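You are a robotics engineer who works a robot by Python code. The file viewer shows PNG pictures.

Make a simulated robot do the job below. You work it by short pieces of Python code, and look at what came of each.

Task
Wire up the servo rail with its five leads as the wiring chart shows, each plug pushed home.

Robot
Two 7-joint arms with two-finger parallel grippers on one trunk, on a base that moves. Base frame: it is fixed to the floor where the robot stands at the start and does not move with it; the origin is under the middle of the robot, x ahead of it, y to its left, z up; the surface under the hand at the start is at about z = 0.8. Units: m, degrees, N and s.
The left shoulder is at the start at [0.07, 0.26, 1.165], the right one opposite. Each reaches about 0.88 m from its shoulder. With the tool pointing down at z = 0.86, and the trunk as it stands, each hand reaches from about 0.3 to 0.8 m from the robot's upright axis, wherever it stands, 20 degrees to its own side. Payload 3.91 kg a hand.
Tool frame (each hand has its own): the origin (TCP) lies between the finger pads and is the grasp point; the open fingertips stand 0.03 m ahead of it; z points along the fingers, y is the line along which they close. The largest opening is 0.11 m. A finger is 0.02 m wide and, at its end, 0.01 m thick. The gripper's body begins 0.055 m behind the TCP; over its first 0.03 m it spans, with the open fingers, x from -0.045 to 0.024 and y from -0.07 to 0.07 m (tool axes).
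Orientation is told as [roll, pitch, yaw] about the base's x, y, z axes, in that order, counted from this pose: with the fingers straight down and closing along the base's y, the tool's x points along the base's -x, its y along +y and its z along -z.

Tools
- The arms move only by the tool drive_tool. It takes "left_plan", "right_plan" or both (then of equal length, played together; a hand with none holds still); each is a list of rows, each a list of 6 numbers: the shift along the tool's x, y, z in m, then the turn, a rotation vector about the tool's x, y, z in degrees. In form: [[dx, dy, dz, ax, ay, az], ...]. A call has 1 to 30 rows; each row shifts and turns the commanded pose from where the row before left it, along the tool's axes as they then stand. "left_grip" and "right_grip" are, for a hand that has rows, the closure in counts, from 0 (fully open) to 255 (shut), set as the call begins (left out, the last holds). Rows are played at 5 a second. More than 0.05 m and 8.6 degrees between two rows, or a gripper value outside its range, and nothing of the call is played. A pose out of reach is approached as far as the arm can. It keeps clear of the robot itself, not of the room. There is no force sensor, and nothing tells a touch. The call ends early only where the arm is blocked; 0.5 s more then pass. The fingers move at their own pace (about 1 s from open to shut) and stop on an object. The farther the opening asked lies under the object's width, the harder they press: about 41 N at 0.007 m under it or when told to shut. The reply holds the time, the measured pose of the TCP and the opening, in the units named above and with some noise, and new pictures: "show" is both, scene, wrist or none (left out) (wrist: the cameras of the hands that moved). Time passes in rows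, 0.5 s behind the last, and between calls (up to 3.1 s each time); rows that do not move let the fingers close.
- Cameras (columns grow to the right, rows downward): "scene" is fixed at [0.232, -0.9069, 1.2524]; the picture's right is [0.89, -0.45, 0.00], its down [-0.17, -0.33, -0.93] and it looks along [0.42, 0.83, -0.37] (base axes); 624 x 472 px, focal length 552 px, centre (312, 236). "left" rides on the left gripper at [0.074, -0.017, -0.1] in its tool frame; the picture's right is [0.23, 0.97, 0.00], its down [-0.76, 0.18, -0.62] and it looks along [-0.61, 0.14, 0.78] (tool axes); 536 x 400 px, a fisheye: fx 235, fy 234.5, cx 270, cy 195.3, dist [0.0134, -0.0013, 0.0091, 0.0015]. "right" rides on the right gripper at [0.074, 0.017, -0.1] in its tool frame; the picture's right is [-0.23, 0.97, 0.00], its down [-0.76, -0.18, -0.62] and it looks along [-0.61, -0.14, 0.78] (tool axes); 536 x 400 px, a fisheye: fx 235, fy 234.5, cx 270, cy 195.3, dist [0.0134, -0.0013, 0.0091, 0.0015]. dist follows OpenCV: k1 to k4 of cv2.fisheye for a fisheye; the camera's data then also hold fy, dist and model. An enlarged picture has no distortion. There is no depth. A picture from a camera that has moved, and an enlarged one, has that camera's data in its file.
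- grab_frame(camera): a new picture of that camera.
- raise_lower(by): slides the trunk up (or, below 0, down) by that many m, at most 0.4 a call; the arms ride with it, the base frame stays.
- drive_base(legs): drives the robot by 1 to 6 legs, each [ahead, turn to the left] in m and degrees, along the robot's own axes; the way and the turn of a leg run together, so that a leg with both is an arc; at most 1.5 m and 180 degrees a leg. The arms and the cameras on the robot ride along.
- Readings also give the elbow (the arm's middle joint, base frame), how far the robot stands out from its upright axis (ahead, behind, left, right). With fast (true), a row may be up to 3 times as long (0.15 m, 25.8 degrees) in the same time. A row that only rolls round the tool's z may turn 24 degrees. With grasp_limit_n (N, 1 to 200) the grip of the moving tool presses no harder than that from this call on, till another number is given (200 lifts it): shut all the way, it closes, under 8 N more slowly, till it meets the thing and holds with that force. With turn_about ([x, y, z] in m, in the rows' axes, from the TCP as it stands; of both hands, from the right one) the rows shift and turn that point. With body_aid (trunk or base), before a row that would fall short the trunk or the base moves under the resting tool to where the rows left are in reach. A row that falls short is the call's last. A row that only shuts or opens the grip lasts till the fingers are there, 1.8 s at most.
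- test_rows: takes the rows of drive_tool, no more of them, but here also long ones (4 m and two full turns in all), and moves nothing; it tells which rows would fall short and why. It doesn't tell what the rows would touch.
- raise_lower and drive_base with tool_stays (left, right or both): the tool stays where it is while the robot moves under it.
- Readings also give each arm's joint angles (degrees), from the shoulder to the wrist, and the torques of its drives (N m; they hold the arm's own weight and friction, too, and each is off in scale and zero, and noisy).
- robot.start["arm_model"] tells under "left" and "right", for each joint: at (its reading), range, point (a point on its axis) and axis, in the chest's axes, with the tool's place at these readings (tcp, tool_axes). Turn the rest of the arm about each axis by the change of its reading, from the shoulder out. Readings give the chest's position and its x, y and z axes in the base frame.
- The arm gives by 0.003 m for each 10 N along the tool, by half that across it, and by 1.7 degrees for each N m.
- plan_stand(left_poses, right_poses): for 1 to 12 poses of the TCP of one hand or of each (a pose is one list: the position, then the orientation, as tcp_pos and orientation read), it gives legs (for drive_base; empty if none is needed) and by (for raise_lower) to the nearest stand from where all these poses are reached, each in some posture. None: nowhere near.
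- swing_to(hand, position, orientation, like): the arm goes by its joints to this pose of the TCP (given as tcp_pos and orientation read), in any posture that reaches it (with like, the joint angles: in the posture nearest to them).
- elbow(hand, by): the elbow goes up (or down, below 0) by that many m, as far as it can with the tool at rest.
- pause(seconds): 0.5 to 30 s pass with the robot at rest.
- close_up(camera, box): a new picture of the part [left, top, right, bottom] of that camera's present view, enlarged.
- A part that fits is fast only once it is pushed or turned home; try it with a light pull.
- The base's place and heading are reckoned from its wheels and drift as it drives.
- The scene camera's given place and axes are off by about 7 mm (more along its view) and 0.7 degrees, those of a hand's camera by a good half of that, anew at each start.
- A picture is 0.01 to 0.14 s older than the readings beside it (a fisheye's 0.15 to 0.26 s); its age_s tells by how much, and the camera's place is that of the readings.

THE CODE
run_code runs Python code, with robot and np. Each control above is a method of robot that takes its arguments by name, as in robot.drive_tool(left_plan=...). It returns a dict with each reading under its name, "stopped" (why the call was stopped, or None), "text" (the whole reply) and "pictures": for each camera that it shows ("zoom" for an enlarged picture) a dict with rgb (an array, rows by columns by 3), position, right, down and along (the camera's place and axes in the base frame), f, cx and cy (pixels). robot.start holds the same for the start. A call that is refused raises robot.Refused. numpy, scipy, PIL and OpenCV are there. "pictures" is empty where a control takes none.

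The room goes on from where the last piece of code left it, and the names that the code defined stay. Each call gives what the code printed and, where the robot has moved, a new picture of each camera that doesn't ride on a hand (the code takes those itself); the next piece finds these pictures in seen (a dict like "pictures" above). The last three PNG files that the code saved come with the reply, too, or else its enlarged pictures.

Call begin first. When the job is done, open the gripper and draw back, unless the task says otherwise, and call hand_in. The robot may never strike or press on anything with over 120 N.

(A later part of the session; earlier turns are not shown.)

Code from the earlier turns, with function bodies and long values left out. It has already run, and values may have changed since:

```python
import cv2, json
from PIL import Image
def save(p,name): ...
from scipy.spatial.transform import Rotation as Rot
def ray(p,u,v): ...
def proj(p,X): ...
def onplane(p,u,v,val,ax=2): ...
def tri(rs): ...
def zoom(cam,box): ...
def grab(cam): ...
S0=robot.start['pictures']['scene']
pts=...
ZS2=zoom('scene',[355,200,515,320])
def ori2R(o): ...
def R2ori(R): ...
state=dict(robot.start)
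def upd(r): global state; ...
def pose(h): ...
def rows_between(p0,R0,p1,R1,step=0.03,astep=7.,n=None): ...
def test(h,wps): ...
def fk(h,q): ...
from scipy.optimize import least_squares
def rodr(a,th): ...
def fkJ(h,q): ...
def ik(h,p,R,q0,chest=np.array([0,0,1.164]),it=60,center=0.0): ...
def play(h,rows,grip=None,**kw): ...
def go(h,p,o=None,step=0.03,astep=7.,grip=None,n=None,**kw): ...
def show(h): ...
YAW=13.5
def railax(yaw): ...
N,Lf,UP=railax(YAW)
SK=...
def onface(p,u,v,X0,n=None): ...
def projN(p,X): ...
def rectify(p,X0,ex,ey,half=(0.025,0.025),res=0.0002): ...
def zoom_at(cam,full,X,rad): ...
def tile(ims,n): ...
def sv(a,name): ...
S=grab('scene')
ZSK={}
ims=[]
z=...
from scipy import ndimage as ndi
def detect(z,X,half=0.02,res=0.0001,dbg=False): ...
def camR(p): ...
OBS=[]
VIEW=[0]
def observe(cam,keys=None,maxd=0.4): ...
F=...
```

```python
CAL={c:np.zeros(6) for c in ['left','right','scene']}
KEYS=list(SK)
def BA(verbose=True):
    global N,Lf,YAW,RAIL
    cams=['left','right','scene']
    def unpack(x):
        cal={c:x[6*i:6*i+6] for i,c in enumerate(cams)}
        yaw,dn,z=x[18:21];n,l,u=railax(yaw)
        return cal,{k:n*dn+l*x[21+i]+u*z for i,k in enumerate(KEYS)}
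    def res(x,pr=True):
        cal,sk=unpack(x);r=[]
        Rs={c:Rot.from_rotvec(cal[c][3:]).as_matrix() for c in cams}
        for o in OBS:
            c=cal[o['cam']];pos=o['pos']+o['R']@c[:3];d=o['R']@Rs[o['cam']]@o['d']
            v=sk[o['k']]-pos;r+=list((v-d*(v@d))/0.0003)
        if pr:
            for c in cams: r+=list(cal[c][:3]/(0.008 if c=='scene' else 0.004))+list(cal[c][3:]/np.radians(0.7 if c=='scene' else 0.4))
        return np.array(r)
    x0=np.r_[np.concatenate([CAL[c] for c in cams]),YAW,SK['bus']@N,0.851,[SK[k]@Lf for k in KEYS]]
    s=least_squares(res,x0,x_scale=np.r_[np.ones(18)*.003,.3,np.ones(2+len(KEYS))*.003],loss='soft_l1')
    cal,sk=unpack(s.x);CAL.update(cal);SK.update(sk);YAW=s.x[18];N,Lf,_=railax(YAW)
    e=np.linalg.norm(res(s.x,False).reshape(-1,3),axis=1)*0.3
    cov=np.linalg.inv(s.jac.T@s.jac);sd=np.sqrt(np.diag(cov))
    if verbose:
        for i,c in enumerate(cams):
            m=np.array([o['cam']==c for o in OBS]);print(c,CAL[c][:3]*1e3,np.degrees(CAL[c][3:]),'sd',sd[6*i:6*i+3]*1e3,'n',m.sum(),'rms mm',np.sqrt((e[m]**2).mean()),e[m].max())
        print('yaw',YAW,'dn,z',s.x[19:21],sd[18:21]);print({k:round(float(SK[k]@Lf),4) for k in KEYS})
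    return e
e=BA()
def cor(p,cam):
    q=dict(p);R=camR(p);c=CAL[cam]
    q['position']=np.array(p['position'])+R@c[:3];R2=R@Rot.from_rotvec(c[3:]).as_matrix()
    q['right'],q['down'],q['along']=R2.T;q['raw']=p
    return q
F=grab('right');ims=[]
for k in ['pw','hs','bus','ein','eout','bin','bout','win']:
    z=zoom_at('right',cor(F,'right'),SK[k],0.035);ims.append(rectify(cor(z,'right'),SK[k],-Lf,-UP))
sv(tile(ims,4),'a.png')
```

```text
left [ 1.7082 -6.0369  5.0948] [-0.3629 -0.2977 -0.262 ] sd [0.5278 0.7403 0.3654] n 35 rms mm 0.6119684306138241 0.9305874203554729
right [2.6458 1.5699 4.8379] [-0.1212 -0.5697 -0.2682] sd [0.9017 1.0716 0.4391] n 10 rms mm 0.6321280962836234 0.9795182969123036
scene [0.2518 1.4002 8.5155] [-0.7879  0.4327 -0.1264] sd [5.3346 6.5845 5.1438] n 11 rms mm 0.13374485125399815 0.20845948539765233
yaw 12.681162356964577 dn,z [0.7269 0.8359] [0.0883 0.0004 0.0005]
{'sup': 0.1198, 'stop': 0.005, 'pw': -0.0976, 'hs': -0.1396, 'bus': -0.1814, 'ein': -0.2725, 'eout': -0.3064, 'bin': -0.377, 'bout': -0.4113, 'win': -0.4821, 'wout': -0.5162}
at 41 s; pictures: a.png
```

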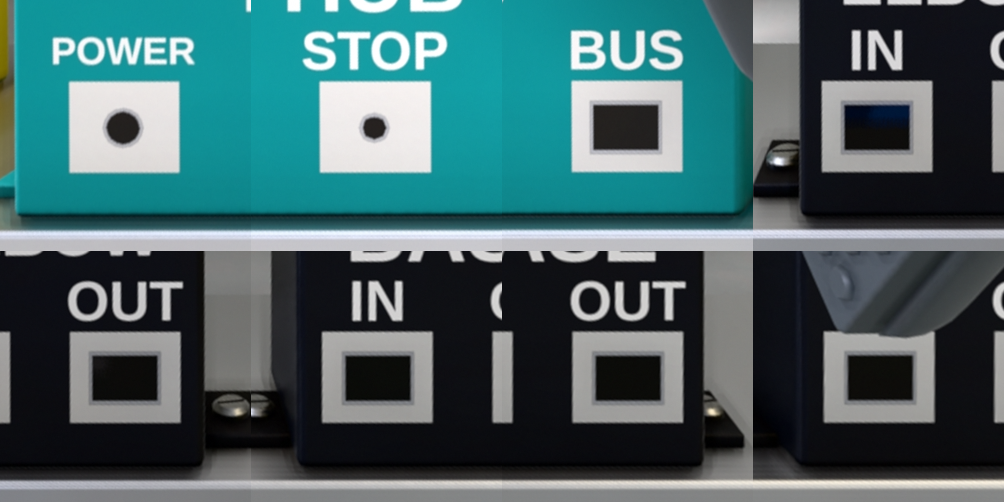

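```python
def observe(cam,keys=None,maxd=0.4):
    F=cor(grab(cam),cam);out=[];VIEW[0]+=1
    for k in (keys or SK):
        X=SK[k]
        if cam!='scene':
            d=X-F['position']
            if np.linalg.norm(d)>maxd or d@F['along']/np.linalg.norm(d)<0.6: continue
        z=zoom_at(cam,F,X,0.035)
        if z is None: continue
        z=cor(z,cam)
        b=detect(z,X)
        if b is None: continue
        d=camR(z).T@(b[0]-z['position'])
        OBS.append(dict(cam=cam,k=k,pos=np.array(z['raw']['position']),R=camR(z['raw']),d=d/np.linalg.norm(d),view=VIEW[0],w=b[1],h=b[2],X=b[0]))
        e=b[0]-X
        out.append('%s %.1fx%.1f (%.1f,%.1f)'%(k,b[1]*1e3,b[2]*1e3,e@Lf*1e3,e[2]*1e3))
    print(cam,out)
    return F
observe('right')
for p,o in [([0.66,-0.25,0.96],[20,-20,35]),([0.66,-0.2,0.95],[-20,-20,-5]),([0.66,-0.28,0.95],[0,-25,13.5]),([0.74,-0.27,0.89],[0,-25,13.5]),([0.72,-0.17,0.89],[0,-25,13.5]),([0.68,-0.12,0.95],[0,-5,10]),([0.64,-0.15,0.95],[0,-15,55])]:
    go('right',p,o);upd(robot.pause(seconds=0.5));F=observe('right')
e=BA()
```

```text
right ['pw 22.1x18.3 (0.2,-0.3)', 'hs 22.3x18.3 (0.2,-0.3)', 'bus 22.2x18.3 (0.1,-0.2)', 'ein 22.1x18.3 (0.3,-0.2)', 'eout 22.2x18.2 (0.0,-0.1)', 'bin 22.2x18.2 (-0.2,-0.1)', 'bout 22.2x18.2 (-0.1,-0.1)', 'win 22.2x17.7 (-0.0,-0.4)', 'wout 22.2x18.3 (-0.1,-0.1)']
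right ['bus 22.0x18.2 (-0.3,1.4)', 'ein 22.1x18.2 (0.4,0.9)', 'eout 22.1x18.2 (0.3,0.7)', 'bin 22.2x18.2 (0.2,0.3)', 'win 22.3x18.3 (0.1,-0.3)', 'wout 22.3x18.3 (-0.0,-0.6)']
right ['ein 22.1x18.2 (-0.0,1.1)', 'bin 22.0x18.1 (-0.0,1.6)', 'bout 22.1x18.1 (0.3,1.8)', 'win 22.1x18.1 (0.6,2.1)', 'wout 22.1x18.1 (0.8,2.3)']
right ['hs 22.2x18.3 (0.2,-0.8)', 'bus 22.2x18.3 (0.2,-0.8)', 'bin 22.2x18.3 (0.0,-0.7)', 'bout 22.3x18.3 (0.1,-0.7)', 'win 22.3x18.3 (-0.2,-0.7)', 'wout 22.3x18.3 (-0.4,-0.7)']
right ['ein 22.2x18.3 (0.6,-0.4)', 'bin 22.2x18.2 (0.1,-0.1)', 'bout 22.2x18.3 (0.2,0.0)', 'win 22.2x18.3 (0.0,0.3)']
right ['hs 22.4x18.4 (0.7,0.3)', 'bus 22.3x18.4 (0.4,0.3)', 'ein 22.3x18.3 (0.1,0.4)', 'eout 22.3x18.4 (-0.4,0.4)', 'bin 22.4x18.4 (-1.2,0.5)', 'win 22.5x18.4 (-2.0,0.7)', 'wout 22.5x18.4 (-2.3,0.7)']
right ['pw 22.0x18.3 (-1.3,0.3)', 'ein 22.3x18.2 (-1.1,0.1)', 'eout 22.2x18.2 (-1.5,-0.1)', 'bin 22.3x18.2 (-1.9,-0.1)', 'wout 22.5x18.3 (-2.9,-0.3)']
right ['pw 22.1x18.2 (0.9,1.2)', 'hs 22.2x18.2 (1.0,1.0)', 'bus 22.1x18.2 (1.0,0.8)', 'ein 22.1x18.2 (1.3,0.5)', 'eout 23.1x18.3 (0.8,0.6)', 'bin 22.2x18.3 (0.8,0.0)', 'bout 22.2x18.3 (0.9,-0.1)', 'win 22.3x18.4 (0.6,-0.4)']
left [ 1.9615 -7.2738  5.0836] [-0.4048 -0.3851 -0.1817] sd [0.4749 0.5911 0.3416] n 35 rms mm 0.6659221201846673 1.082894525007128
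right [2.8387 0.2309 5.2025] [-0.0485 -0.6478 -0.2023] sd [0.3774 0.4903 0.2099] n 60 rms mm 0.7500437287039775 1.852927070117996
scene [-0.1309  2.2486 12.3022] [-0.7931  0.432   0.0084] sd [4.1212 6.4884 2.741 ] n 11 rms mm 0.1337399841035423 0.1744654988150532
yaw 12.501987681188805 dn,z [0.7265 0.8351] [0.0613 0.0003 0.0003]
{'sup': 0.1218, 'stop': 0.0069, 'pw': -0.0958, 'hs': -0.1376, 'bus': -0.1795, 'ein': -0.2702, 'eout': -0.3041, 'bin': -0.3748, 'bout': -0.4086, 'win': -0.4792, 'wout': -0.5135}
at 57 s; pictures: scene, 309_zoom.png, 310_zoom.png, 311_zoom.png
```

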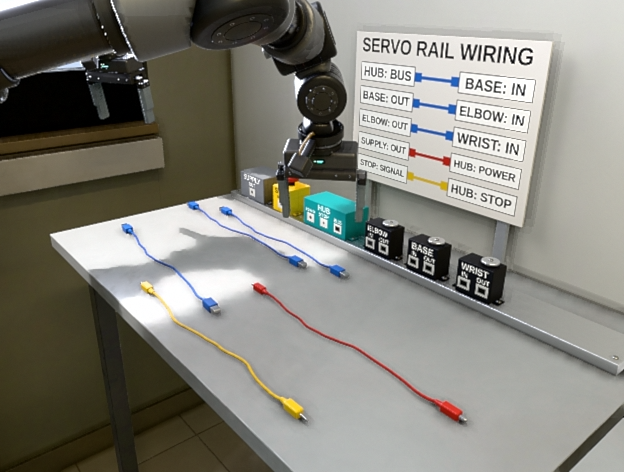

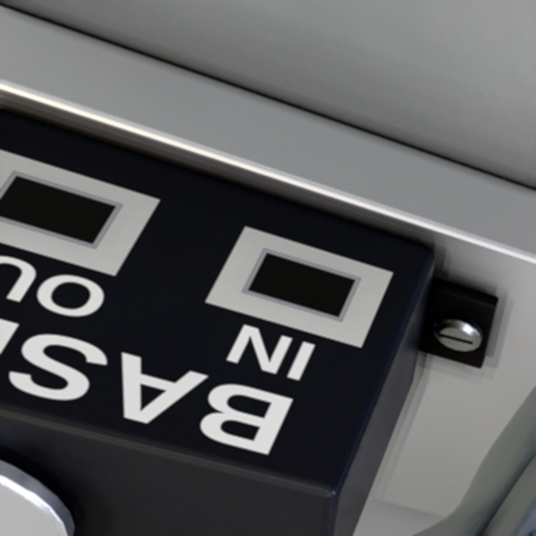

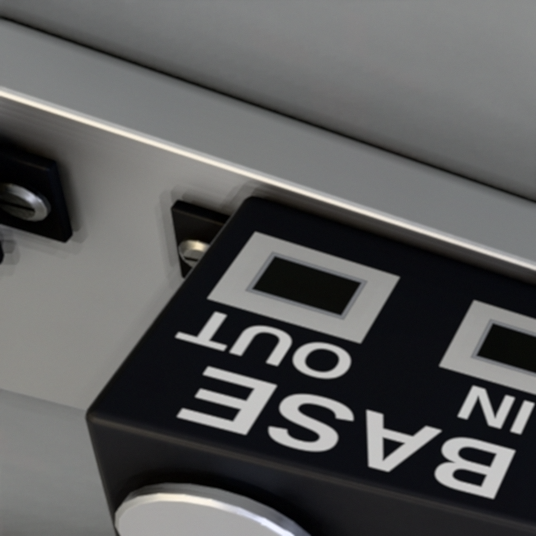

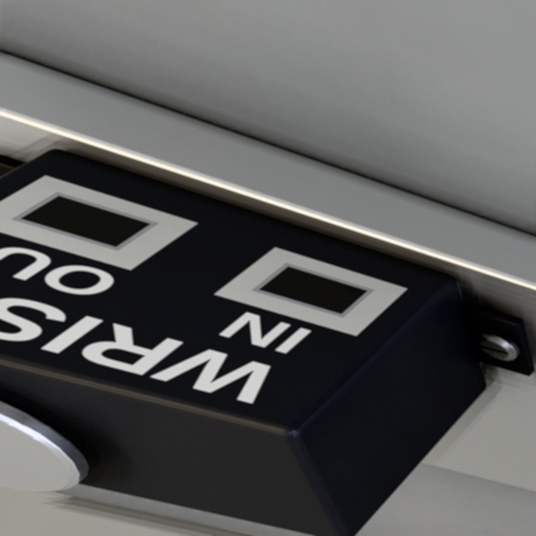

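```python
S=cor(grab('scene'),'scene')
for k,(u,v) in pts.items(): print(k,onplane(S,u,v,0.807))
B3R=onplane(S,339,271,0.807)
V=[]
for p,o in [(B3R+[0,0,0.07],[0,0,12.5]),(B3R+[-0.03,0,0.06],[0,-35,12.5]),(B3R+[0,0,0.07],[0,-15,95])]:
    go('right',p,o);upd(robot.pause(seconds=0.5));show('right')
    F=cor(grab('right'),'right');z=cor(zoom_at('right',F,B3R,0.032),'right');V.append(z)
sv(tile([v['rgb'] for v in V],3),'a.png');save(F,'b.png')
```

```text
b1l [0.3873 0.2415 0.807 ]
b1r [ 0.4445 -0.1537  0.807 ]
b2l [0.5503 0.3209 0.807 ]
b2r [ 0.6368 -0.0671  0.807 ]
b3l [0.6104 0.2522 0.807 ]
b3r [ 0.6857 -0.1338  0.807 ]
yl [ 0.3685 -0.0443  0.807 ]
yr [ 0.4559 -0.4258  0.807 ]
rl [ 0.5343 -0.1326  0.807 ]
rr [ 0.6191 -0.515   0.807 ]
right [ 0.6851 -0.133   0.8769] [0.2, -0.2, 12.6] w 0.11 q [95.5, -5.8, -131.2, 33.8, -68.5, 37.3, 122.1] t 59.2
right [ 0.6554 -0.1335  0.8672] [-0.2, -34.7, 12.9] w 0.11 q [94.3, 21.5, -113.0, 92.4, -49.0, -26.0, 143.9] t 61.0
right [ 0.6877 -0.1348  0.8778] [0.2, -14.9, 94.8] w 0.11 q [97.5, 4.4, -131.9, 47.0, -48.6, 43.1, 51.7] t 64.7
at 65 s; pictures: scene, a.png, b.png
```

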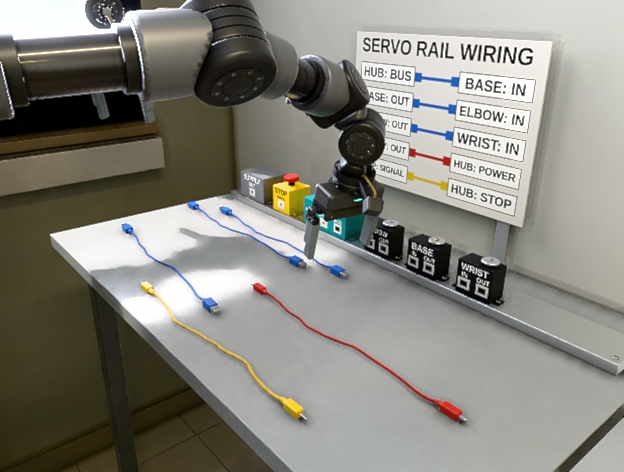

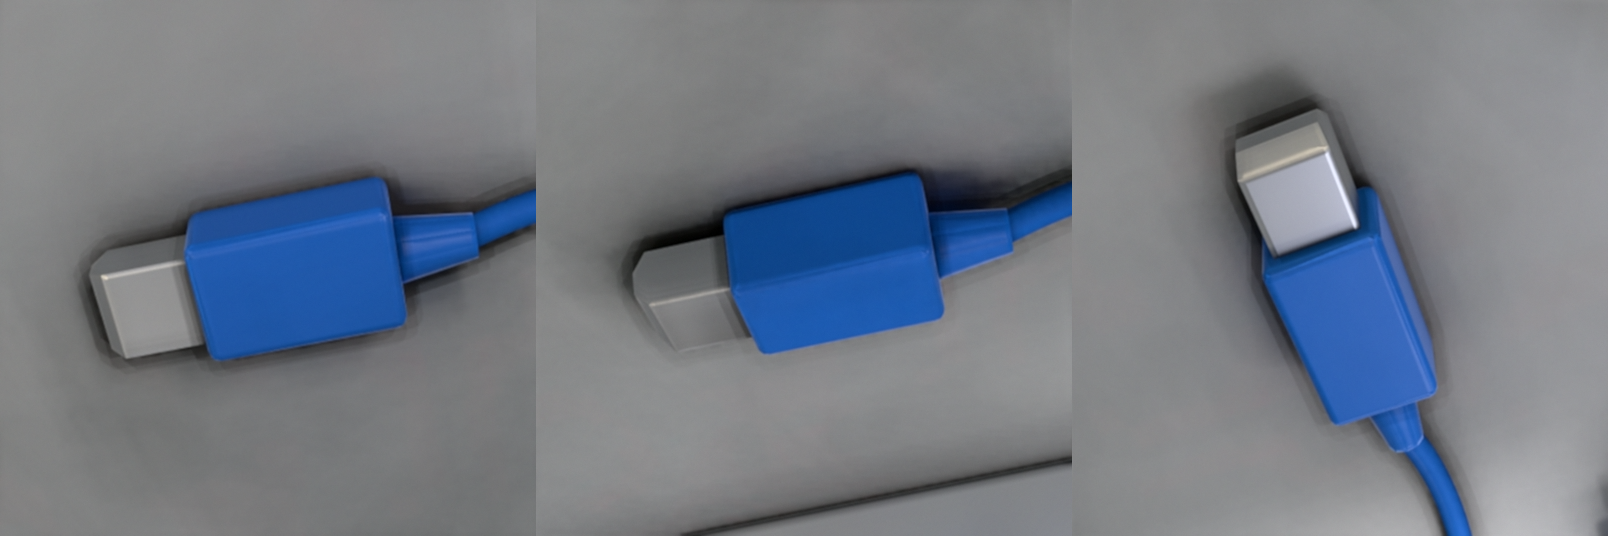

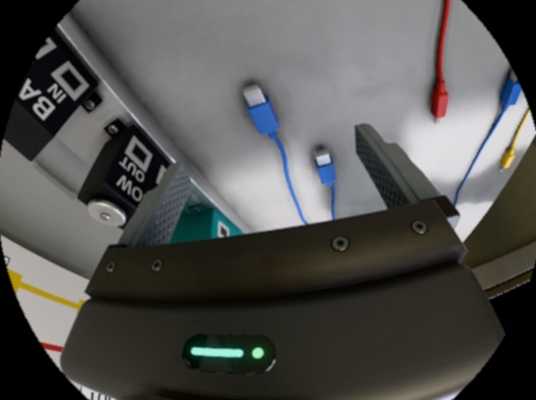

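```python
go('right',[0.6,-0.2,0.95],[0,-15,70])
def bpt(name,D):
    Lb,W,H,nl,nw,nh,ch,th=D
    s=1 if name[-1]=='l' else -1
    return np.array({'tf':[0,s*W/2,H/2],'tb':[-Lb,s*W/2,H/2],'bf':[0,s*W/2,-H/2],'bb':[-Lb,s*W/2,-H/2],'ct':[nl-ch,s*nw/2,nh/2],'cb':[nl-ch,s*nw/2,-nh/2],'pt':[nl,s*nw/2,th/2],'pb':[nl,s*nw/2,-th/2]}[name[:2]])
M=[dict(tfr=(187,252),tfl=(211,362),tbl=(407,325),tbr=(391,213),bfr=(189,213),bbr=(385,175),ctr=(104,277),ctl=(127,358)),
dict(tfr=(197,291),tfl=(226,355),tbl=(409,317),tbr=(396,252),bfr=(188,213),bbr=(384,171),ctr=(114,304),ctl=(144,351),ptr=(101,289),pbr=(97,270),cbr=(110,252)),
dict(tfl=(194,277),tfr=(294,236),tbr=(366,391),tbl=(265,425),ctl=(171,180),ctr=(254,150),ptl=(165,160),ptr=(247,128),pbl=(166,138),pbr=(245,108))]
def res(x):
    r=[];R=Rot.from_euler('z',x[3]).as_matrix()
    for i,(v,m) in enumerate(zip(V,M)):
        for k,uv in m.items(): r+=list((projN(v,x[:3]+x[12+3*i:15+3*i]+R@bpt(k,x[4:12]))-uv)/1.5)
    return np.r_[r,x[12:]/0.001]
s=least_squares(res,np.r_[B3R,-1.3,.024,.016,.012,.012,.012,.008,.002,.004,np.zeros(9)],x_scale=0.001)
print(s.x[:3],np.degrees(s.x[3]),s.x[4:12]*1e3,s.x[12:]*1e3,np.abs(s.fun).max(),s.fun.std())
```

```text
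[ 0.6872 -0.1419  0.8046] -79.01486298065271 [25.2491 14.6282 12.124  12.9847 10.8289  8.0883  1.8804  3.8361] [-0.644  -0.396   1.2681 -0.023  -0.4275 -0.2227  0.667   0.8235 -1.0454] 4.957397233731778 1.2027210568750228
at 67 s; pictures: scene
```

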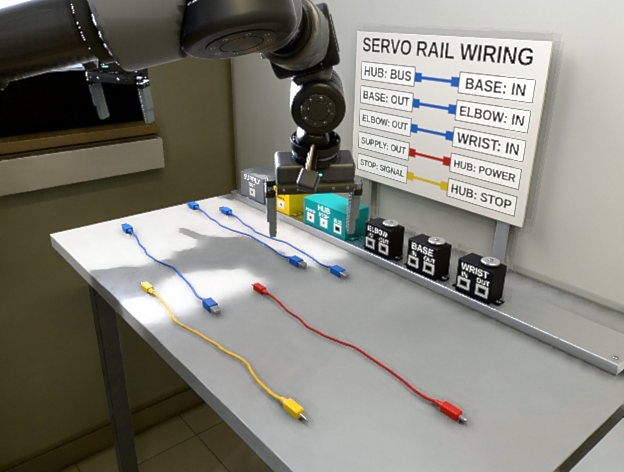

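```python
def chain(h,q0,wps,dz,base=(0,0)):
    ch=np.array([base[0],base[1],1.164+dz]);q=np.array(q0,float)
    q,e,mg,el=ik(h,np.array(wps[0][0]),ori2R(wps[0][1]),q,ch,center=10);out=[(q.round(0),round(e,4),round(mg),el.round(2))]
    for (p0,o0),(p1,o1) in zip(wps[:-1],wps[1:]):
        worst=0;wm=99
        for t in np.linspace(0,1,9)[1:]:
            q,e,mg,el=ik(h,np.array(p0)*(1-t)+np.array(p1)*t,ori2R(np.array(o0)*(1-t)+np.array(o1)*t),q,ch,it=20,center=5);worst=max(worst,e);wm=min(wm,mg)
        out.append((q.round(0),round(worst,4),round(wm),el.round(2)))
    return out
for dz in [0,0.1,0.2]:
    print('dz',dz)
    for o in chain('right',[44,-4,-11,77,20,-90,-30],[([0.78,-0.21,0.865],[0,-20,12.5]),([0.687,-0.12,0.83],[0,-20,-79]),([0.74,-0.02,0.865],[0,-20,12.5]),([0.45,-0.15,0.83],[0,-20,-79]),([0.8,-0.31,0.865],[0,-20,12.5]),([0.62,-0.5,0.83],[0,-20,-79]),([0.72,0.06,0.865],[0,-20,12.5]),([0.53,-0.13,0.83],[0,-20,100])],dz): print('  ',*o)
```

```text
dz 0
   [ 59.  -6.   2.  45.  13. -84. -22.] 0.0 17 [ 0.41 -0.22  1.  ]
   [ 62. -16. -37.  28.  52. -98.  57.] 0.0 7 [ 0.4  -0.14  1.02]
   [ 58. -16. -14.  46.  -1. -85.  10.] 0.0 7 [ 0.39 -0.15  1.  ]
   [  30.    7.  -43.  116.    8. -115.  109.] 0.1771 0 [ 0.28 -0.28  0.85]
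   [ 67.   6.   6.  27. -17. -75.  -4.] 0.1232 0 [ 0.43 -0.3   1.05]
   [  39.   23.   -7.   74.   12. -107.   59.] 0.0 8 [ 0.31 -0.41  0.91]
   [ 62. -21. -19.  36. -13. -80.  29.] 0.0 2 [ 0.39 -0.11  1.03]
   [  29.  -19.   10.   99.   -2. -115.  -97.] 0.0912 0 [ 0.27 -0.14  0.87]
dz 0.1
   [ 59.  -3.   2.  26.  -1. -66. -11.] 0.0 20 [ 0.41 -0.24  1.1 ]
   [ 59. -15. -29.  18.  14. -82.  92.] 0.0 8 [ 0.39 -0.15  1.1 ]
   [ 63. -14. -24.  19. -22. -60.  35.] 0.0 9 [ 0.41 -0.16  1.12]
   [  20.    8.  -41.  103.    2. -115.  114.] 0.0485 0 [ 0.22 -0.29  0.92]
   [ 71.   5.   9.   2.  -0. -54. -22.] 0.0174 0 [ 0.42 -0.29  1.11]
   [111.  18. 147.  69. -46.  44. 172.] 1.3569 0 [ 0.41 -0.39  1.36]
   [ 80. -23. 147.  20.  -4.  49. 172.] 0.4908 0 [ 0.41 -0.13  1.15]
   [ 93. -23. 143.  82.  57.   2. 111.] 0.2957 0 [ 0.43 -0.13  1.26]
dz 0.2
   [ 63.  -3.   3.   2.  -0. -45. -12.] 0.0346 0 [ 0.39 -0.24  1.17]
   [ 58. -16. -32.   2.  -0. -66. 108.] 0.043 0 [ 0.37 -0.17  1.15]
   [ 61. -18. -14.   2.  -0. -45.  10.] 0.0388 0 [ 0.37 -0.15  1.16]
   [  27.   10.  -70.   82.   60. -109.   81.] 0.0012 4 [ 0.25 -0.3   1.03]
   [ 63.   5.  11.   2.  -0. -46. -23.] 0.054 0 [ 0.39 -0.29  1.17]
   [ 68.  11. 147.  16. -13.  60. 172.] 1.0739 0 [ 0.38 -0.37  1.18]
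   [ 65. -20. 147.   2.  -3.  50. 172.] 0.3837 0 [ 0.4  -0.13  1.23]
   [  0. 147.  94.   2.  84.  -1. 172.] 1.636 0 [ 0.06 -0.44  1.7 ]
at 67 s; pictures: none, as the robot has not moved
```

```python
print(state['right_joint angles'],state['chest position'])
upd(robot.raise_lower(by=0.04));show('right');show('left');print(state['chest position'])
go('right',[0.58,-0.3,1.03],[0,-40,12.5]);show('right')
ch=np.array(state['chest position']);q0=np.array(state['right_joint angles'])
for tp,to in [([0.62,-0.28,1.0],[0,-45,12.5])]:
    q1,e,mg,el=ik('right',np.array(tp),ori2R(to),[44,-4,-11,77,20,-90,-30],ch,center=10);print(q1,e,mg,el)
    for t in np.linspace(0,1,9):
        p,R,J,P=fkJ('right',q0*(1-t)+q1*t);print((p+ch).round(2),R[:,2].round(2),(P[3]+ch).round(2))
```

```text
[107.8, 29.8, -115.2, 91.1, -57.9, 16.8, 84.4] [-0.0002, -0.0, 1.1678]
right [ 0.5991 -0.2002  0.988 ] [-0.3, -15.2, 70.0] w 0.11 q [107.8, 29.9, -115.4, 91.0, -57.7, 16.8, 84.3] t 67.9
left [0.4193 0.3207 1.0895] [-0.1, -9.9, 39.9] w 0.1099 q [141.5, 40.6, -130.7, 133.8, -68.0, 16.3, -146.8] t 67.9
[0.0002, -0.0001, 1.2089]
right [ 0.5781 -0.2995  1.0316] [0.5, -40.0, 12.2] w 0.11 q [109.7, 53.2, -110.3, 120.1, -55.2, -23.6, 139.5] t 70.1
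[  33.0218    0.0081    0.4662  113.4481   36.5112 -105.0971  -44.9161] 3.8189430482089834e-16 9.902864242272187 [ 0.3008 -0.2606  0.9064]
[ 0.58 -0.3   1.03] [ 0.63  0.14 -0.77] [ 0.31 -0.55  1.28]
[ 0.62 -0.18  1.09] [ 0.76  0.36 -0.53] [ 0.35 -0.51  1.25]
[ 0.63 -0.1   1.16] [ 0.83  0.49 -0.26] [ 0.38 -0.48  1.21]
[ 0.63 -0.06  1.23] [ 0.88  0.48 -0.02] [ 0.4  -0.44  1.17]
[ 0.64 -0.07  1.28] [0.94 0.34 0.1 ] [ 0.41 -0.41  1.11]
[ 0.66 -0.13  1.28] [0.99 0.15 0.04] [ 0.4  -0.37  1.06]
[ 0.67 -0.19  1.22] [ 0.98  0.01 -0.18] [ 0.38 -0.33  1.  ]
[ 0.66 -0.25  1.12] [ 0.88  0.   -0.48] [ 0.35 -0.3   0.95]
[ 0.62 -0.28  1.  ] [ 0.69  0.15 -0.71] [ 0.3  -0.26  0.91]
at 70 s; pictures: scene
```

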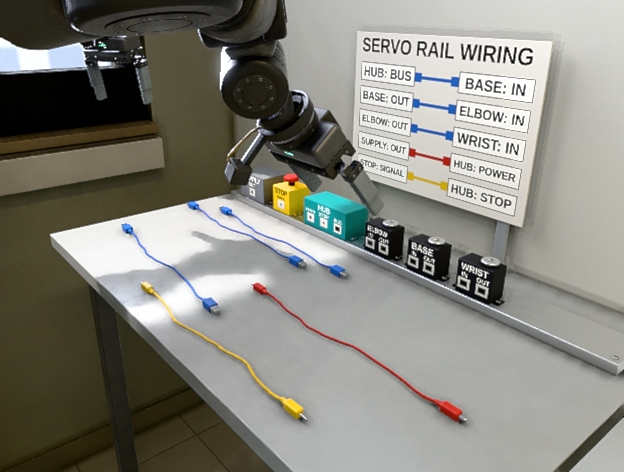

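```python
go('right',[0.69,-0.27,0.97],[0,-35,12.5]);show('right')
ch=np.array(state['chest position']);q=np.array(state['right_joint angles']);p,R=pose('right')
prev=None
for i in range(26):
    _,_,J,P=fkJ('right',q);nv=np.linalg.svd(J)[2][-1]
    if prev is None: nv*=np.sign(nv[2])
    else: nv*=np.sign(nv@prev)
    prev=nv;q,e,mg,el=ik('right',p,R,q+nv*12,ch,it=8)
    if i%2: print(q.round(0),round(e,4),el.round(2))
```

```text
right [ 0.6916 -0.2715  0.9692] [-0.2, -34.6, 12.5] w 0.11 q [98.6, 37.4, -109.9, 88.8, -48.2, -14.6, 126.7] t 71.6
[ 89.  39. -92.  87. -58. -20. 120.] 0.0 [ 0.38 -0.47  1.2 ]
[ 80.  38. -74.  85. -67. -26. 114.] 0.0 [ 0.38 -0.47  1.16]
[ 71.  36. -56.  83. -76. -34. 108.] 0.0 [ 0.38 -0.46  1.12]
[ 64.  31. -40.  81. -84. -43. 103.] 0.001 [ 0.38 -0.44  1.08]
[ 62.  29. -35.  80. -84. -45. 101.] 0.0169 [ 0.38 -0.43  1.07]
[ 62.  29. -35.  80. -84. -45. 101.] 0.0189 [ 0.38 -0.43  1.07]
[ 62.  29. -35.  80. -84. -45. 101.] 0.0192 [ 0.38 -0.43  1.07]
[ 62.  29. -35.  80. -84. -45. 101.] 0.0192 [ 0.38 -0.43  1.07]
[ 62.  29. -35.  80. -84. -45. 101.] 0.0192 [ 0.38 -0.43  1.07]
[ 62.  29. -35.  80. -84. -45. 101.] 0.0192 [ 0.38 -0.43  1.07]
[ 62.  29. -35.  80. -84. -45. 101.] 0.0192 [ 0.38 -0.43  1.07]
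[ 62.  29. -35.  80. -84. -45. 101.] 0.0192 [ 0.38 -0.43  1.07]
[ 62.  29. -35.  80. -84. -45. 101.] 0.0192 [ 0.38 -0.43  1.07]
at 72 s; pictures: scene
```

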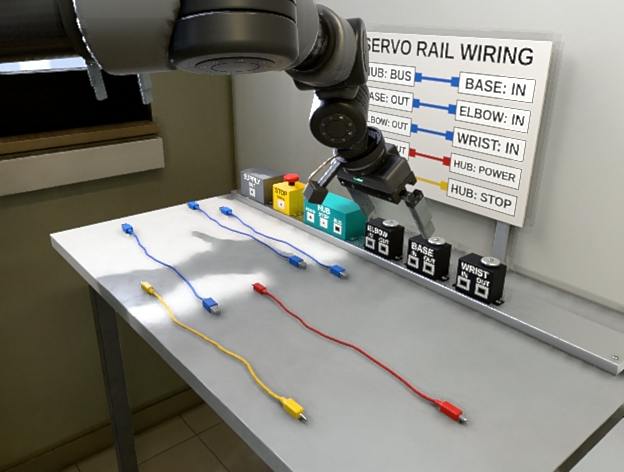

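```python
go('right',[0.62,-0.3,0.99],[0,-30,12.5])
upd(robot.raise_lower(by=0.08))
r=upd(robot.elbow(hand='right',by=-0.12));show('right');print(state['right_elbow'])
ch=np.array(state['chest position']);q0=np.array(state['right_joint angles'])
tp,to=[0.66,-0.28,1.03],[0,-35,12.5]
q1,e,mg,el=ik('right',np.array(tp),ori2R(to),[44,10,-20,77,-20,-90,20],ch,center=10);print(q1,e,mg,el)
for t in np.linspace(0,1,9):
    p,R,J,P=fkJ('right',q0*(1-t)+q1*t);print((p+ch).round(2),R[:,2].round(2),(P[3]+ch).round(2))
```

```text
right [ 0.6191 -0.2993  1.0698] [-0.2, -30.5, 12.7] w 0.11 q [76.9, 44.9, -63.7, 100.4, -83.8, -25.3, 124.9] t 76.0
[0.3521, -0.5067, 1.2337]
[  36.6198   -7.5393   16.9488   98.9832   -5.3664 -101.0703  -21.658 ] 3.7972576338461445e-16 13.929700726812257 [ 0.3176 -0.2185  1.0021]
[ 0.62 -0.3   1.07] [ 0.49  0.11 -0.86] [ 0.35 -0.51  1.23]
[ 0.67 -0.22  1.12] [ 0.68  0.25 -0.69] [ 0.37 -0.47  1.21]
[ 0.7  -0.17  1.17] [ 0.81  0.32 -0.49] [ 0.38 -0.44  1.18]
[ 0.72 -0.16  1.22] [ 0.9   0.29 -0.33] [ 0.39 -0.4   1.14]
[ 0.73 -0.17  1.25] [ 0.95  0.19 -0.26] [ 0.39 -0.37  1.11]
[ 0.74 -0.21  1.24] [ 0.95  0.06 -0.3 ] [ 0.38 -0.33  1.08]
[ 0.73 -0.25  1.19] [ 0.89 -0.02 -0.45] [ 0.36 -0.29  1.05]
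[ 0.71 -0.27  1.12] [ 0.76 -0.01 -0.65] [ 0.34 -0.26  1.02]
[ 0.66 -0.28  1.03] [ 0.56  0.12 -0.82] [ 0.32 -0.22  1.  ]
at 76 s; pictures: scene
```

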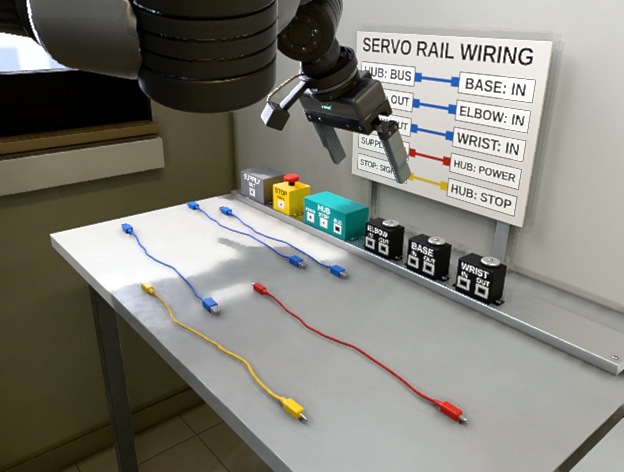

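```python
try:
    r=upd(robot.swing_to(hand='right',position=tp,orientation=to,like=[float(x) for x in q1]));print(r['text'])
except robot.Refused as e: print('refused',e)
```

```text
refused it found no way there; nothing moved
at 76 s; pictures: scene
```

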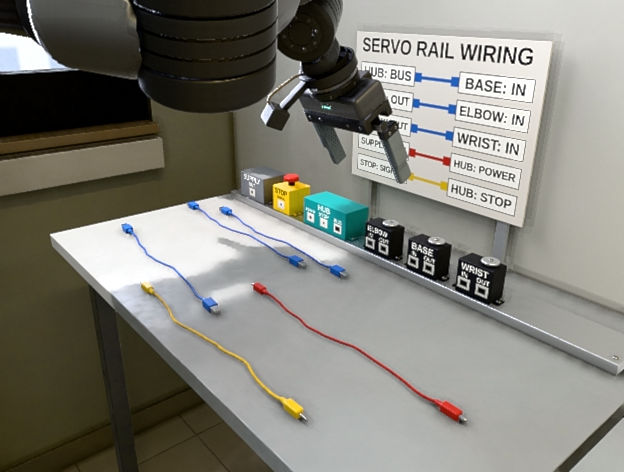

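```python
def swing_q(h,q):
    ch=np.array(state['chest position']);p,R,J,P=fkJ(h,q)
    try:
        r=upd(robot.swing_to(hand=h,position=[float(x) for x in p+ch],orientation=[float(x) for x in R2ori(R)],like=[float(x) for x in q]));show(h);print(r['stopped'],state[h+'_elbow']);return True
    except robot.Refused as e: print('refused',e);return False
for t in [0.35,0.7,0.9]:
    if not swing_q('right',q0*(1-t)+q1*t): break
```

```text
right [ 0.7144 -0.158   1.214 ] [-33.1, -64.5, 54.4] w 0.11 q [79.4, 36.0, -65.4, 101.3, -44.4, -44.1, 89.7] t 77.6
None [0.3928, -0.4602, 1.2386]
right [ 0.7349 -0.2313  1.2127] [-32.6, -62.9, 36.0] w 0.11 q [80.5, 35.8, -63.4, 97.0, -55.7, -56.3, 101.2] t 78.6
None [0.3908, -0.4594, 1.2472]
right [ 0.6984 -0.2771  1.1022] [-10.9, -45.0, 15.9] w 0.11 q [74.8, 38.3, -61.3, 93.1, -72.6, -44.0, 114.0] t 79.7
None [0.3783, -0.4735, 1.2232]
at 80 s; pictures: scene
```

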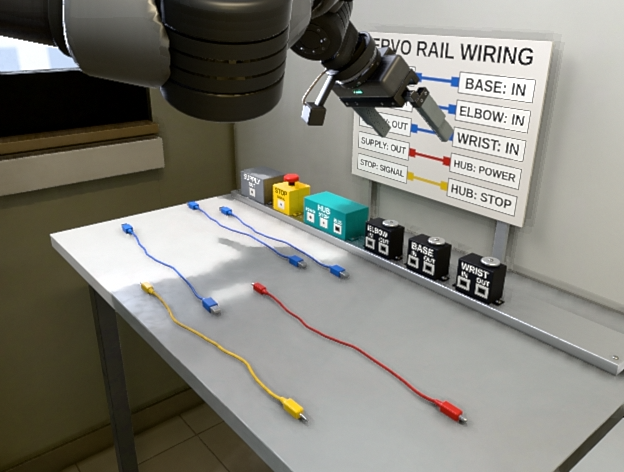

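```python
go('right',[0.72,-0.27,1.2],[0,-70,0]);show('right')
r=upd(robot.elbow(hand='right',by=-0.25));show('right');print(r['stopped'],state['right_elbow'])
print(r['text'])
```

```text
right [ 0.72   -0.2714  1.2004] [-0.1, -70.2, 0.1] w 0.11 q [72.4, 42.4, -58.8, 102.8, -45.4, -57.4, 106.0] t 81.0
right [ 0.7199 -0.2717  1.2003] [-0.1, -70.2, 0.2] w 0.11 q [42.7, 8.2, 0.1, 104.1, -29.3, -74.5, 32.0] t 83.2
None [0.3459, -0.3139, 1.0348]
clock: 83.2
left_tcp_pos: [0.4181, 0.3195, 1.1694]
left_orientation: [-0.1, -9.9, 39.9]
left_gripper_width: 0.1099
left_joint angles: [141.7, 40.5, -130.8, 133.8, -67.9, 16.4, -146.7]
left_joint torques: [17.17, -4.38, 4.22, -3.1, -0.32, -0.34, 0.0]
left_elbow: [0.2726, 0.4856, 1.513]
right_tcp_pos: [0.7199, -0.2717, 1.2003]
right_orientation: [-0.1, -70.2, 0.2]
right_gripper_width: 0.11
right_joint angles: [42.7, 8.2, 0.1, 104.1, -29.3, -74.5, 32.0]
right_joint torques: [20.97, 0.36, -0.94, 6.42, 0.79, 0.66, -0.03]
right_elbow: [0.3459, -0.3139, 1.0348]
right hand out of reach, approached as far as the arm can: row 1
trunk travel left (down, up): [-0.799, 0.141]
robot x, y, heading: [0.0009, 0.0017, -0.0]
stands out: [0.752, 0.284, 0.568, 0.369]
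chest position: [0.0004, -0.0002, 1.2881]
chest axes: [[1.0, -0.0001, -0.0001], [0.0001, 1.0, 0.0002], [0.0001, -0.0002, 1.0]]
at 83 s; pictures: scene
```

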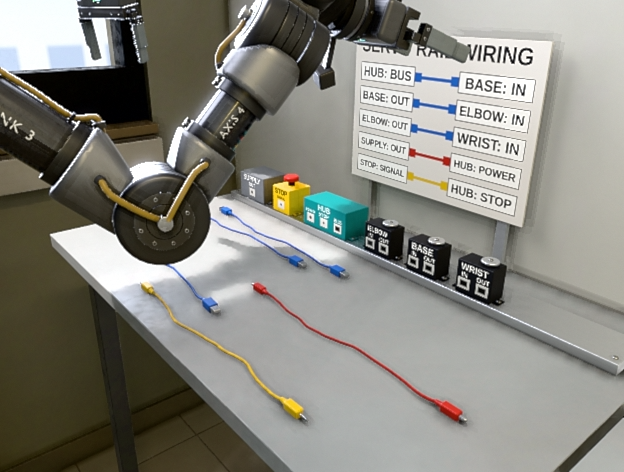

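```python
print(test('right',[([0.70,-0.22,1.0],[0,-25,0]),([0.68,-0.12,0.92],[0,-20,-79])]))
go('right',[0.70,-0.22,1.0],[0,-25,0]);show('right');print(state['right_elbow'],state['chest position'])
```

```text
every row is in reach
right [ 0.701  -0.219   0.9986] [0.0, -25.0, 0.0] w 0.11 q [43.2, -3.3, 4.6, 79.4, -31.5, -98.5, 28.0] t 85.2
[0.3527, -0.2406, 1.0343] [0.0004, 0.0001, 1.2881]
at 85 s; pictures: scene
```

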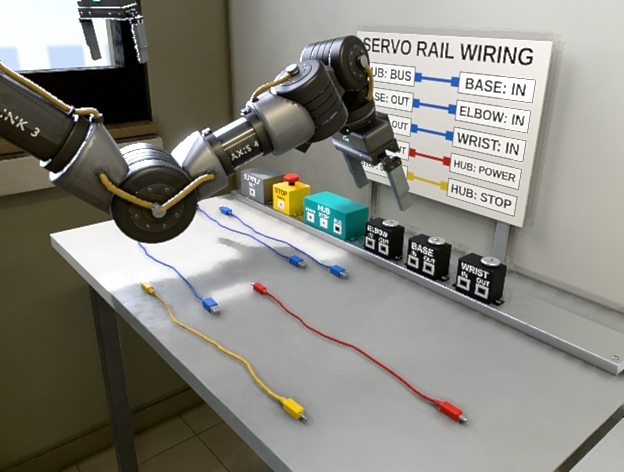

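```python
upd(robot.raise_lower(by=-0.07))
TILT=20.
def grasp_pose(Ps,yaw,back=0.0135,tipz=0.805,tilt=None):
    tilt=TILT if tilt is None else tilt
    R=ori2R([0,-tilt,yaw]);a=railax(yaw)[0]
    tip=Ps-a*back;tip=np.array([tip[0],tip[1],tipz])
    return tip-R[:,2]*0.03,R
def gof(h,p,R,tol=0.0004,**kw):
    r=go(h,p,R,**kw)
    for i in range(2):
        p0,R0=pose(h);R1=ori2R(R) if np.ndim(R)==1 else R
        if np.linalg.norm(p0-p)<tol and Rot.from_matrix(R0.T@R1).magnitude()<np.radians(0.3): break
        r=go(h,p,R)
    return r
def cnt(w): return int(round(255*(1-w/0.11)))
Ps=s.x[:3].copy();yw=np.degrees(s.x[3])
gp,gR=grasp_pose(Ps,yw)
ins=grasp_pose(SK['win']+N*0.008,YAW,tipz=0.835)
print(gp,ins[0])
print(test('right',[(gp+[0,0,0.06],R2ori(gR)),(gp,R2ori(gR)),(gp+[0,0,0.06],R2ori(gR)),(ins[0]-N*0.05+[0,0,0.02],R2ori(ins[1])),(ins[0],R2ori(ins[1]))]))
go('right',gp+[-0.01,0,0.1],gR,grip=cnt(0.04));show('right')
gof('right',gp+[0,0,0.03],gR);show('right');print(state['right_elbow'],state['chest position'])
F=cor(grab('right'),'right');z=cor(zoom_at('right',F,Ps,0.032),'right');save(F,'a.png');save(z,'b.png')
```

```text
[ 0.6827 -0.1186  0.8332] [ 0.7976 -0.314   0.8632]
every row is in reach
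right [ 0.6735 -0.118   0.9321] [-0.4, -20.1, -78.9] w 0.0402 q [56.4, -7.1, -31.5, 56.8, 6.1, -115.3, 96.3] t 89.4
right [ 0.6822 -0.1191  0.8639] [0.3, -20.0, -78.9] w 0.0402 q [54.6, -8.4, -32.0, 46.4, 7.1, -103.3, 97.0] t 91.6
[0.388, -0.1907, 1.0248] [0.0012, 0.0, 1.2188]
at 92 s; pictures: scene, a.png, b.png
```

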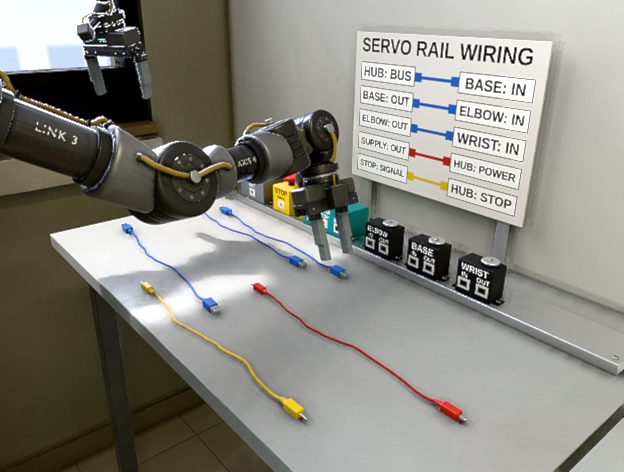

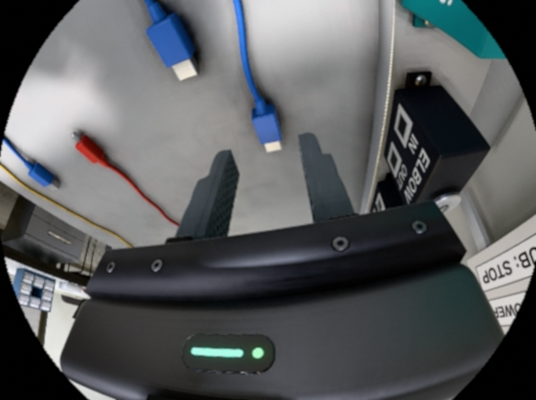

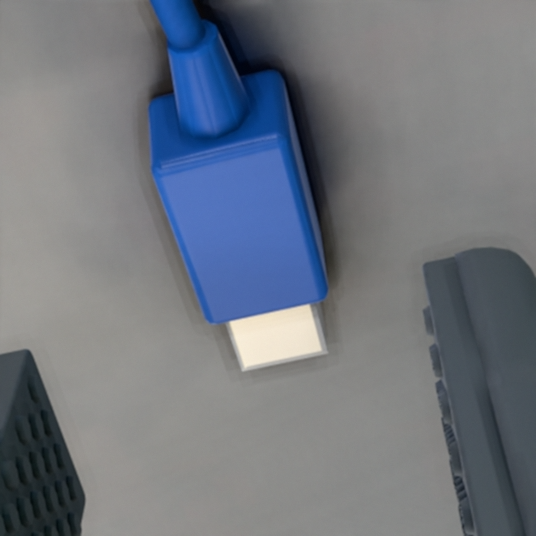

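```python
from scipy.spatial import ConvexHull
DIM=dict(blue=dict(L=.0255,W=.015,H=.012,r=.001,nl=.013,nw=.0112,nh=.008,ch=.002,th=.004))
def cmask(rgb,col):
    f=ndi.gaussian_filter(rgb.astype(float),(1,1,0));r,g,b=f[...,0],f[...,1],f[...,2]
    if col=='blue': return ((b-r)>0.33*(b+12))&((b-g)>0.17*b)&(b>35)
    if col=='red': return ((r-g)>0.42*(r+10))&(r>45)
    if col=='yellow': return ((g-b)>0.33*(g+10))&(r>60)&(r>g*0.95)
def sdf(m):
    return ndi.gaussian_filter(ndi.distance_transform_edt(~m)-ndi.distance_transform_edt(m),0.7)
def boxpts(D,inset=0):
    return np.array([[x,y,z] for x in(-inset,-D['L']+inset) for y in(-1,1) for z in(-1,1)])*[1,D['W']/2-inset,D['H']/2-inset]
def silpts(p,P,R,D,order=None,n=14):
    X=P+boxpts(D,D['r'])@R.T;uv=projN(p,X)
    if order is None: order=ConvexHull(uv).vertices
    rp=D['r']*p['f']/((X-p['position'])@p['along']);out=[]
    for i,j in zip(order,np.roll(order,-1)):
        e=uv[j]-uv[i];nn=np.array([e[1],-e[0]])/np.linalg.norm(e);t=np.linspace(0.05,.95,n)[:,None]
        out.append(uv[i]+t*e+nn*(rp[i]*(1-t)+rp[j]*t))
    return np.vstack(out),order
def draw_plug(im,p,P,R,D,c=(0,255,0)):
    def ln(a,b,c=c):
        u=projN(p,P+np.array([a,b])@R.T)*16;cv2.line(im,tuple(int(x) for x in u[0].round()),tuple(int(x) for x in u[1].round()),c,1,cv2.LINE_AA,4)
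    sp,_=silpts(p,P,R,D)
    for u in sp: cv2.circle(im,(int(round(u[0])),int(round(u[1]))),1,c,-1)
    c2=(255,0,255)
    if 'nw' in D:
        w,h,l,ch,th=D['nw']/2,D['nh']/2,D['nl'],D['ch'],D['th']/2
        for s_ in(-1,1):
            pr=[[0,s_*w,h],[l-ch,s_*w,h],[l,s_*w,th],[l,s_*w,-th],[l-ch,s_*w,-h],[0,s_*w,-h]]
            for a,b in zip(pr[:-1],pr[1:]): ln(a,b,c2)
        ln([l-ch,-w,h],[l-ch,w,h],c2);ln([l,-w,th],[l,w,th],c2)
    else:
        ln([0,0,0],[D['nl'],0,0],c2)
        t=np.linspace(0,2*np.pi,17)
        for xx in (D['nl']-D['ch'],):
            pr=[[xx,D['nr']*np.cos(a),D['nr']*np.sin(a)] for a in t]
            for a,b in zip(pr[:-1],pr[1:]): ln(a,b,c2)
    return im
def Rz(y): return Rot.from_euler('z',y,degrees=True).as_matrix()
def fit_table(p,col,P0,yaw0,zc=0.805,freez=False):
    D=DIM[col];sd=sdf(cmask(p['rgb'],col));x=np.array([P0[0],P0[1],yaw0,zc])
    for sc in(15,5,1.5):
        _,order=silpts(p,np.array([x[0],x[1],x[3]]),Rz(x[2]),D)
        def res(x):
            uv,_=silpts(p,np.array([x[0],x[1],x[3]]),Rz(x[2]),D,order)
            return np.r_[ndi.map_coordinates(sd,[uv[:,1],uv[:,0]],order=1,mode='nearest'),(x[3]-zc)*(100 if freez else 3e4)*np.ones(20)]
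        s=least_squares(res,x,x_scale=[.001,.001,2,.001],loss='cauchy',f_scale=sc,diff_step=None);x=s.x
    return np.array([x[0],x[1],x[3]]),x[2],float(np.median(np.abs(s.fun[:-20])))
def draw_fingers(im,p,h):
    t,R=pose(h);w=state[h+'_gripper_width']/2
    for s_ in(-1,1):
        pr=np.array([[.01,s_*w,0],[.01,s_*w,.03],[-.01,s_*w,.03],[-.01,s_*w,0]])
        u=projN(p,t+pr@R.T).round().astype(np.int32);cv2.polylines(im,[u],False,(255,255,0),1,cv2.LINE_AA)
    return im
print(fit_table(z,'blue',Ps,yw,freez=True))
P1,y1,e=fit_table(z,'blue',Ps,yw);print(P1,y1,e,Ps,yw)
im=draw_plug(z['rgb'].copy(),z,P1,Rz(y1),DIM['blue']);draw_fingers(im,z,'right')
z2=cor(zoom('right',[190,110,350,230]),'right');im2=draw_fingers(z2['rgb'].copy(),z2,'right')
sv(np.hstack([im,im2]),'a.png')
```

```text
(array([ 0.6865, -0.1354,  0.8106]), np.float64(-79.89775497766803), 0.8197188097481387)
[ 0.6872 -0.1409  0.805 ] -77.28796572959256 1.5322656146136748 [ 0.6872 -0.1419  0.8046] -79.01486298065271
at 92 s; pictures: a.png
```

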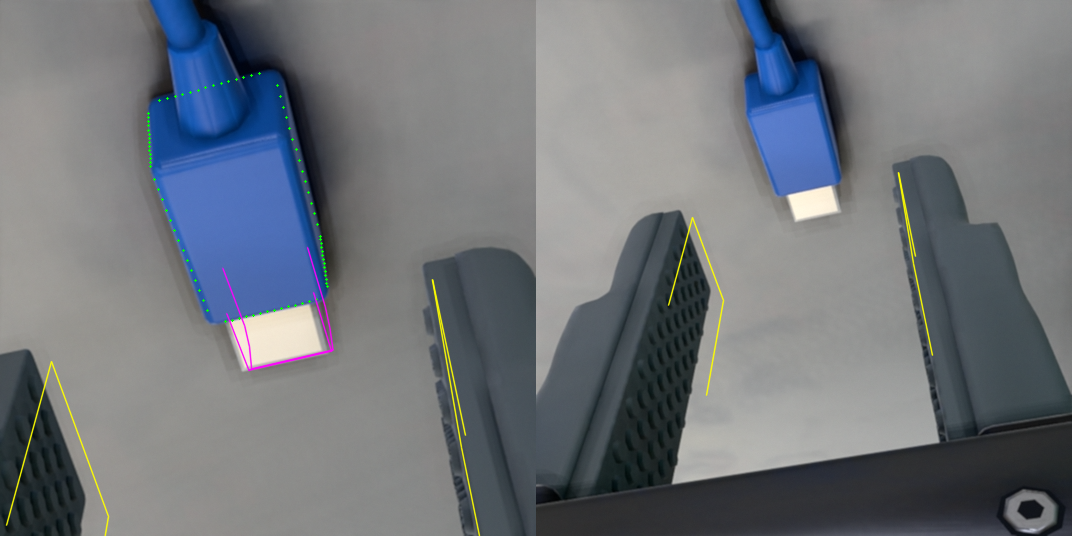

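```python
VV=V+[z];sds=[sdf(cmask(v['rgb'],'blue')) for v in VV]
x=np.r_[Ps,yw,.0255,.0155,.0125,np.zeros(12)]
for sc in (6,2,1):
    D=dict(DIM['blue'],L=x[4],W=x[5],H=x[6])
    orders=[silpts(v,x[:3]+x[7+3*i:10+3*i],Rz(x[3]),D)[1] for i,v in enumerate(VV)]
    def res(x):
        D=dict(DIM['blue'],L=x[4],W=x[5],H=x[6]);r=[]
        for i,v in enumerate(VV):
            uv,_=silpts(v,x[:3]+x[7+3*i:10+3*i],Rz(x[3]),D,orders[i])
            r+=list(ndi.map_coordinates(sds[i],[uv[:,1],uv[:,0]],order=1,mode='nearest'))
        return np.r_[r,np.repeat(x[7:]/0.003,9)]
    s2=least_squares(res,x,x_scale=np.r_[.001,.001,.001,2,np.ones(15)*.001],loss='cauchy',f_scale=sc);x=s2.x
print(x[:4],x[4:7]*1e3,x[7:].reshape(4,3)*1e3,np.median(np.abs(s2.fun[:-108])))
D=dict(DIM['blue'],L=x[4],W=x[5],H=x[6])
sv(tile([draw_plug(v['rgb'].copy(),v,x[:3]+x[7+3*i:10+3*i],Rz(x[3]),D) for i,v in enumerate(VV)],2),'a.png')
```

```text
[  0.6871  -0.1424   0.8045 -79.293 ] [25.9753 15.9696 12.6128] [[-0.3162 -0.4122  0.9951]
 [-0.2249 -0.4548  0.2843]
 [ 0.8131  0.8079 -0.2742]
 [-0.2225  0.0956 -1.0087]] 0.649709704210778
at 92 s; pictures: a.png
```

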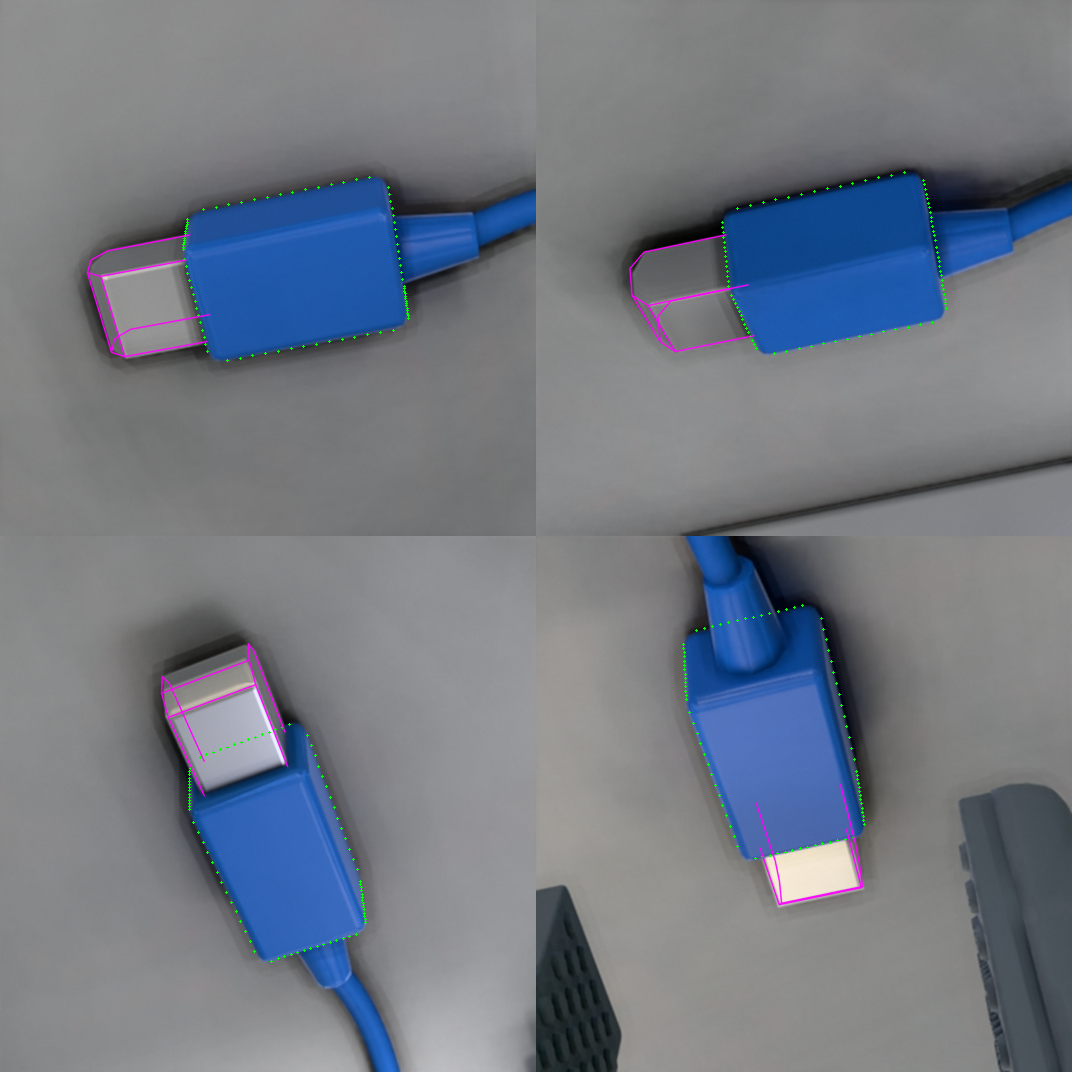

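```python
DIM['blue'].update(L=.026,W=.016,H=.0126,nw=.0115,nl=.0128)
ZC=0.8045
P1,y1,e=fit_table(z,'blue',Ps,yw,zc=ZC);print(P1,y1,e)
gp,gR=grasp_pose(P1,y1,back=0.014,tipz=0.8045)
gof('right',gp+[0,0,0.01],gR);gof('right',gp,gR,step=0.005);show('right')
def look(h,X,rad=0.032,rs=0.045):
    F=cor(grab(h),h);z=cor(zoom_at(h,F,X,rad),h)
    zs=cor(zoom_at('scene',cor(S0,'scene'),X,rs),'scene')
    return F,z,zs
def side(a,b):
    H=max(a.shape[0],b.shape[0]);f=lambda x:np.pad(x,((0,H-x.shape[0]),(0,0),(0,0)))
    return np.hstack([f(a),f(b)])
F,z,zs=look('right',P1)
print(fit_table(z,'blue',P1,y1,zc=ZC))
sv(side(draw_fingers(draw_plug(z['rgb'].copy(),z,P1,Rz(y1),DIM['blue']),z,'right'),draw_fingers(draw_plug(zs['rgb'].copy(),zs,P1,Rz(y1),DIM['blue']),zs,'right')),'a.png')
```

```text
[ 0.6867 -0.1414  0.8045] -79.8989834321064 0.9798965411578555
right [ 0.6806 -0.1173  0.8314] [0.1, -20.1, -80.0] w 0.0402 q [54.4, -9.8, -32.1, 39.8, 7.9, -97.9, 98.1] t 95.1
(array([ 0.6876, -0.1354,  0.8045]), np.float64(-81.67203244891327), 1.1402142586149238)
at 95 s; pictures: scene, a.png
```

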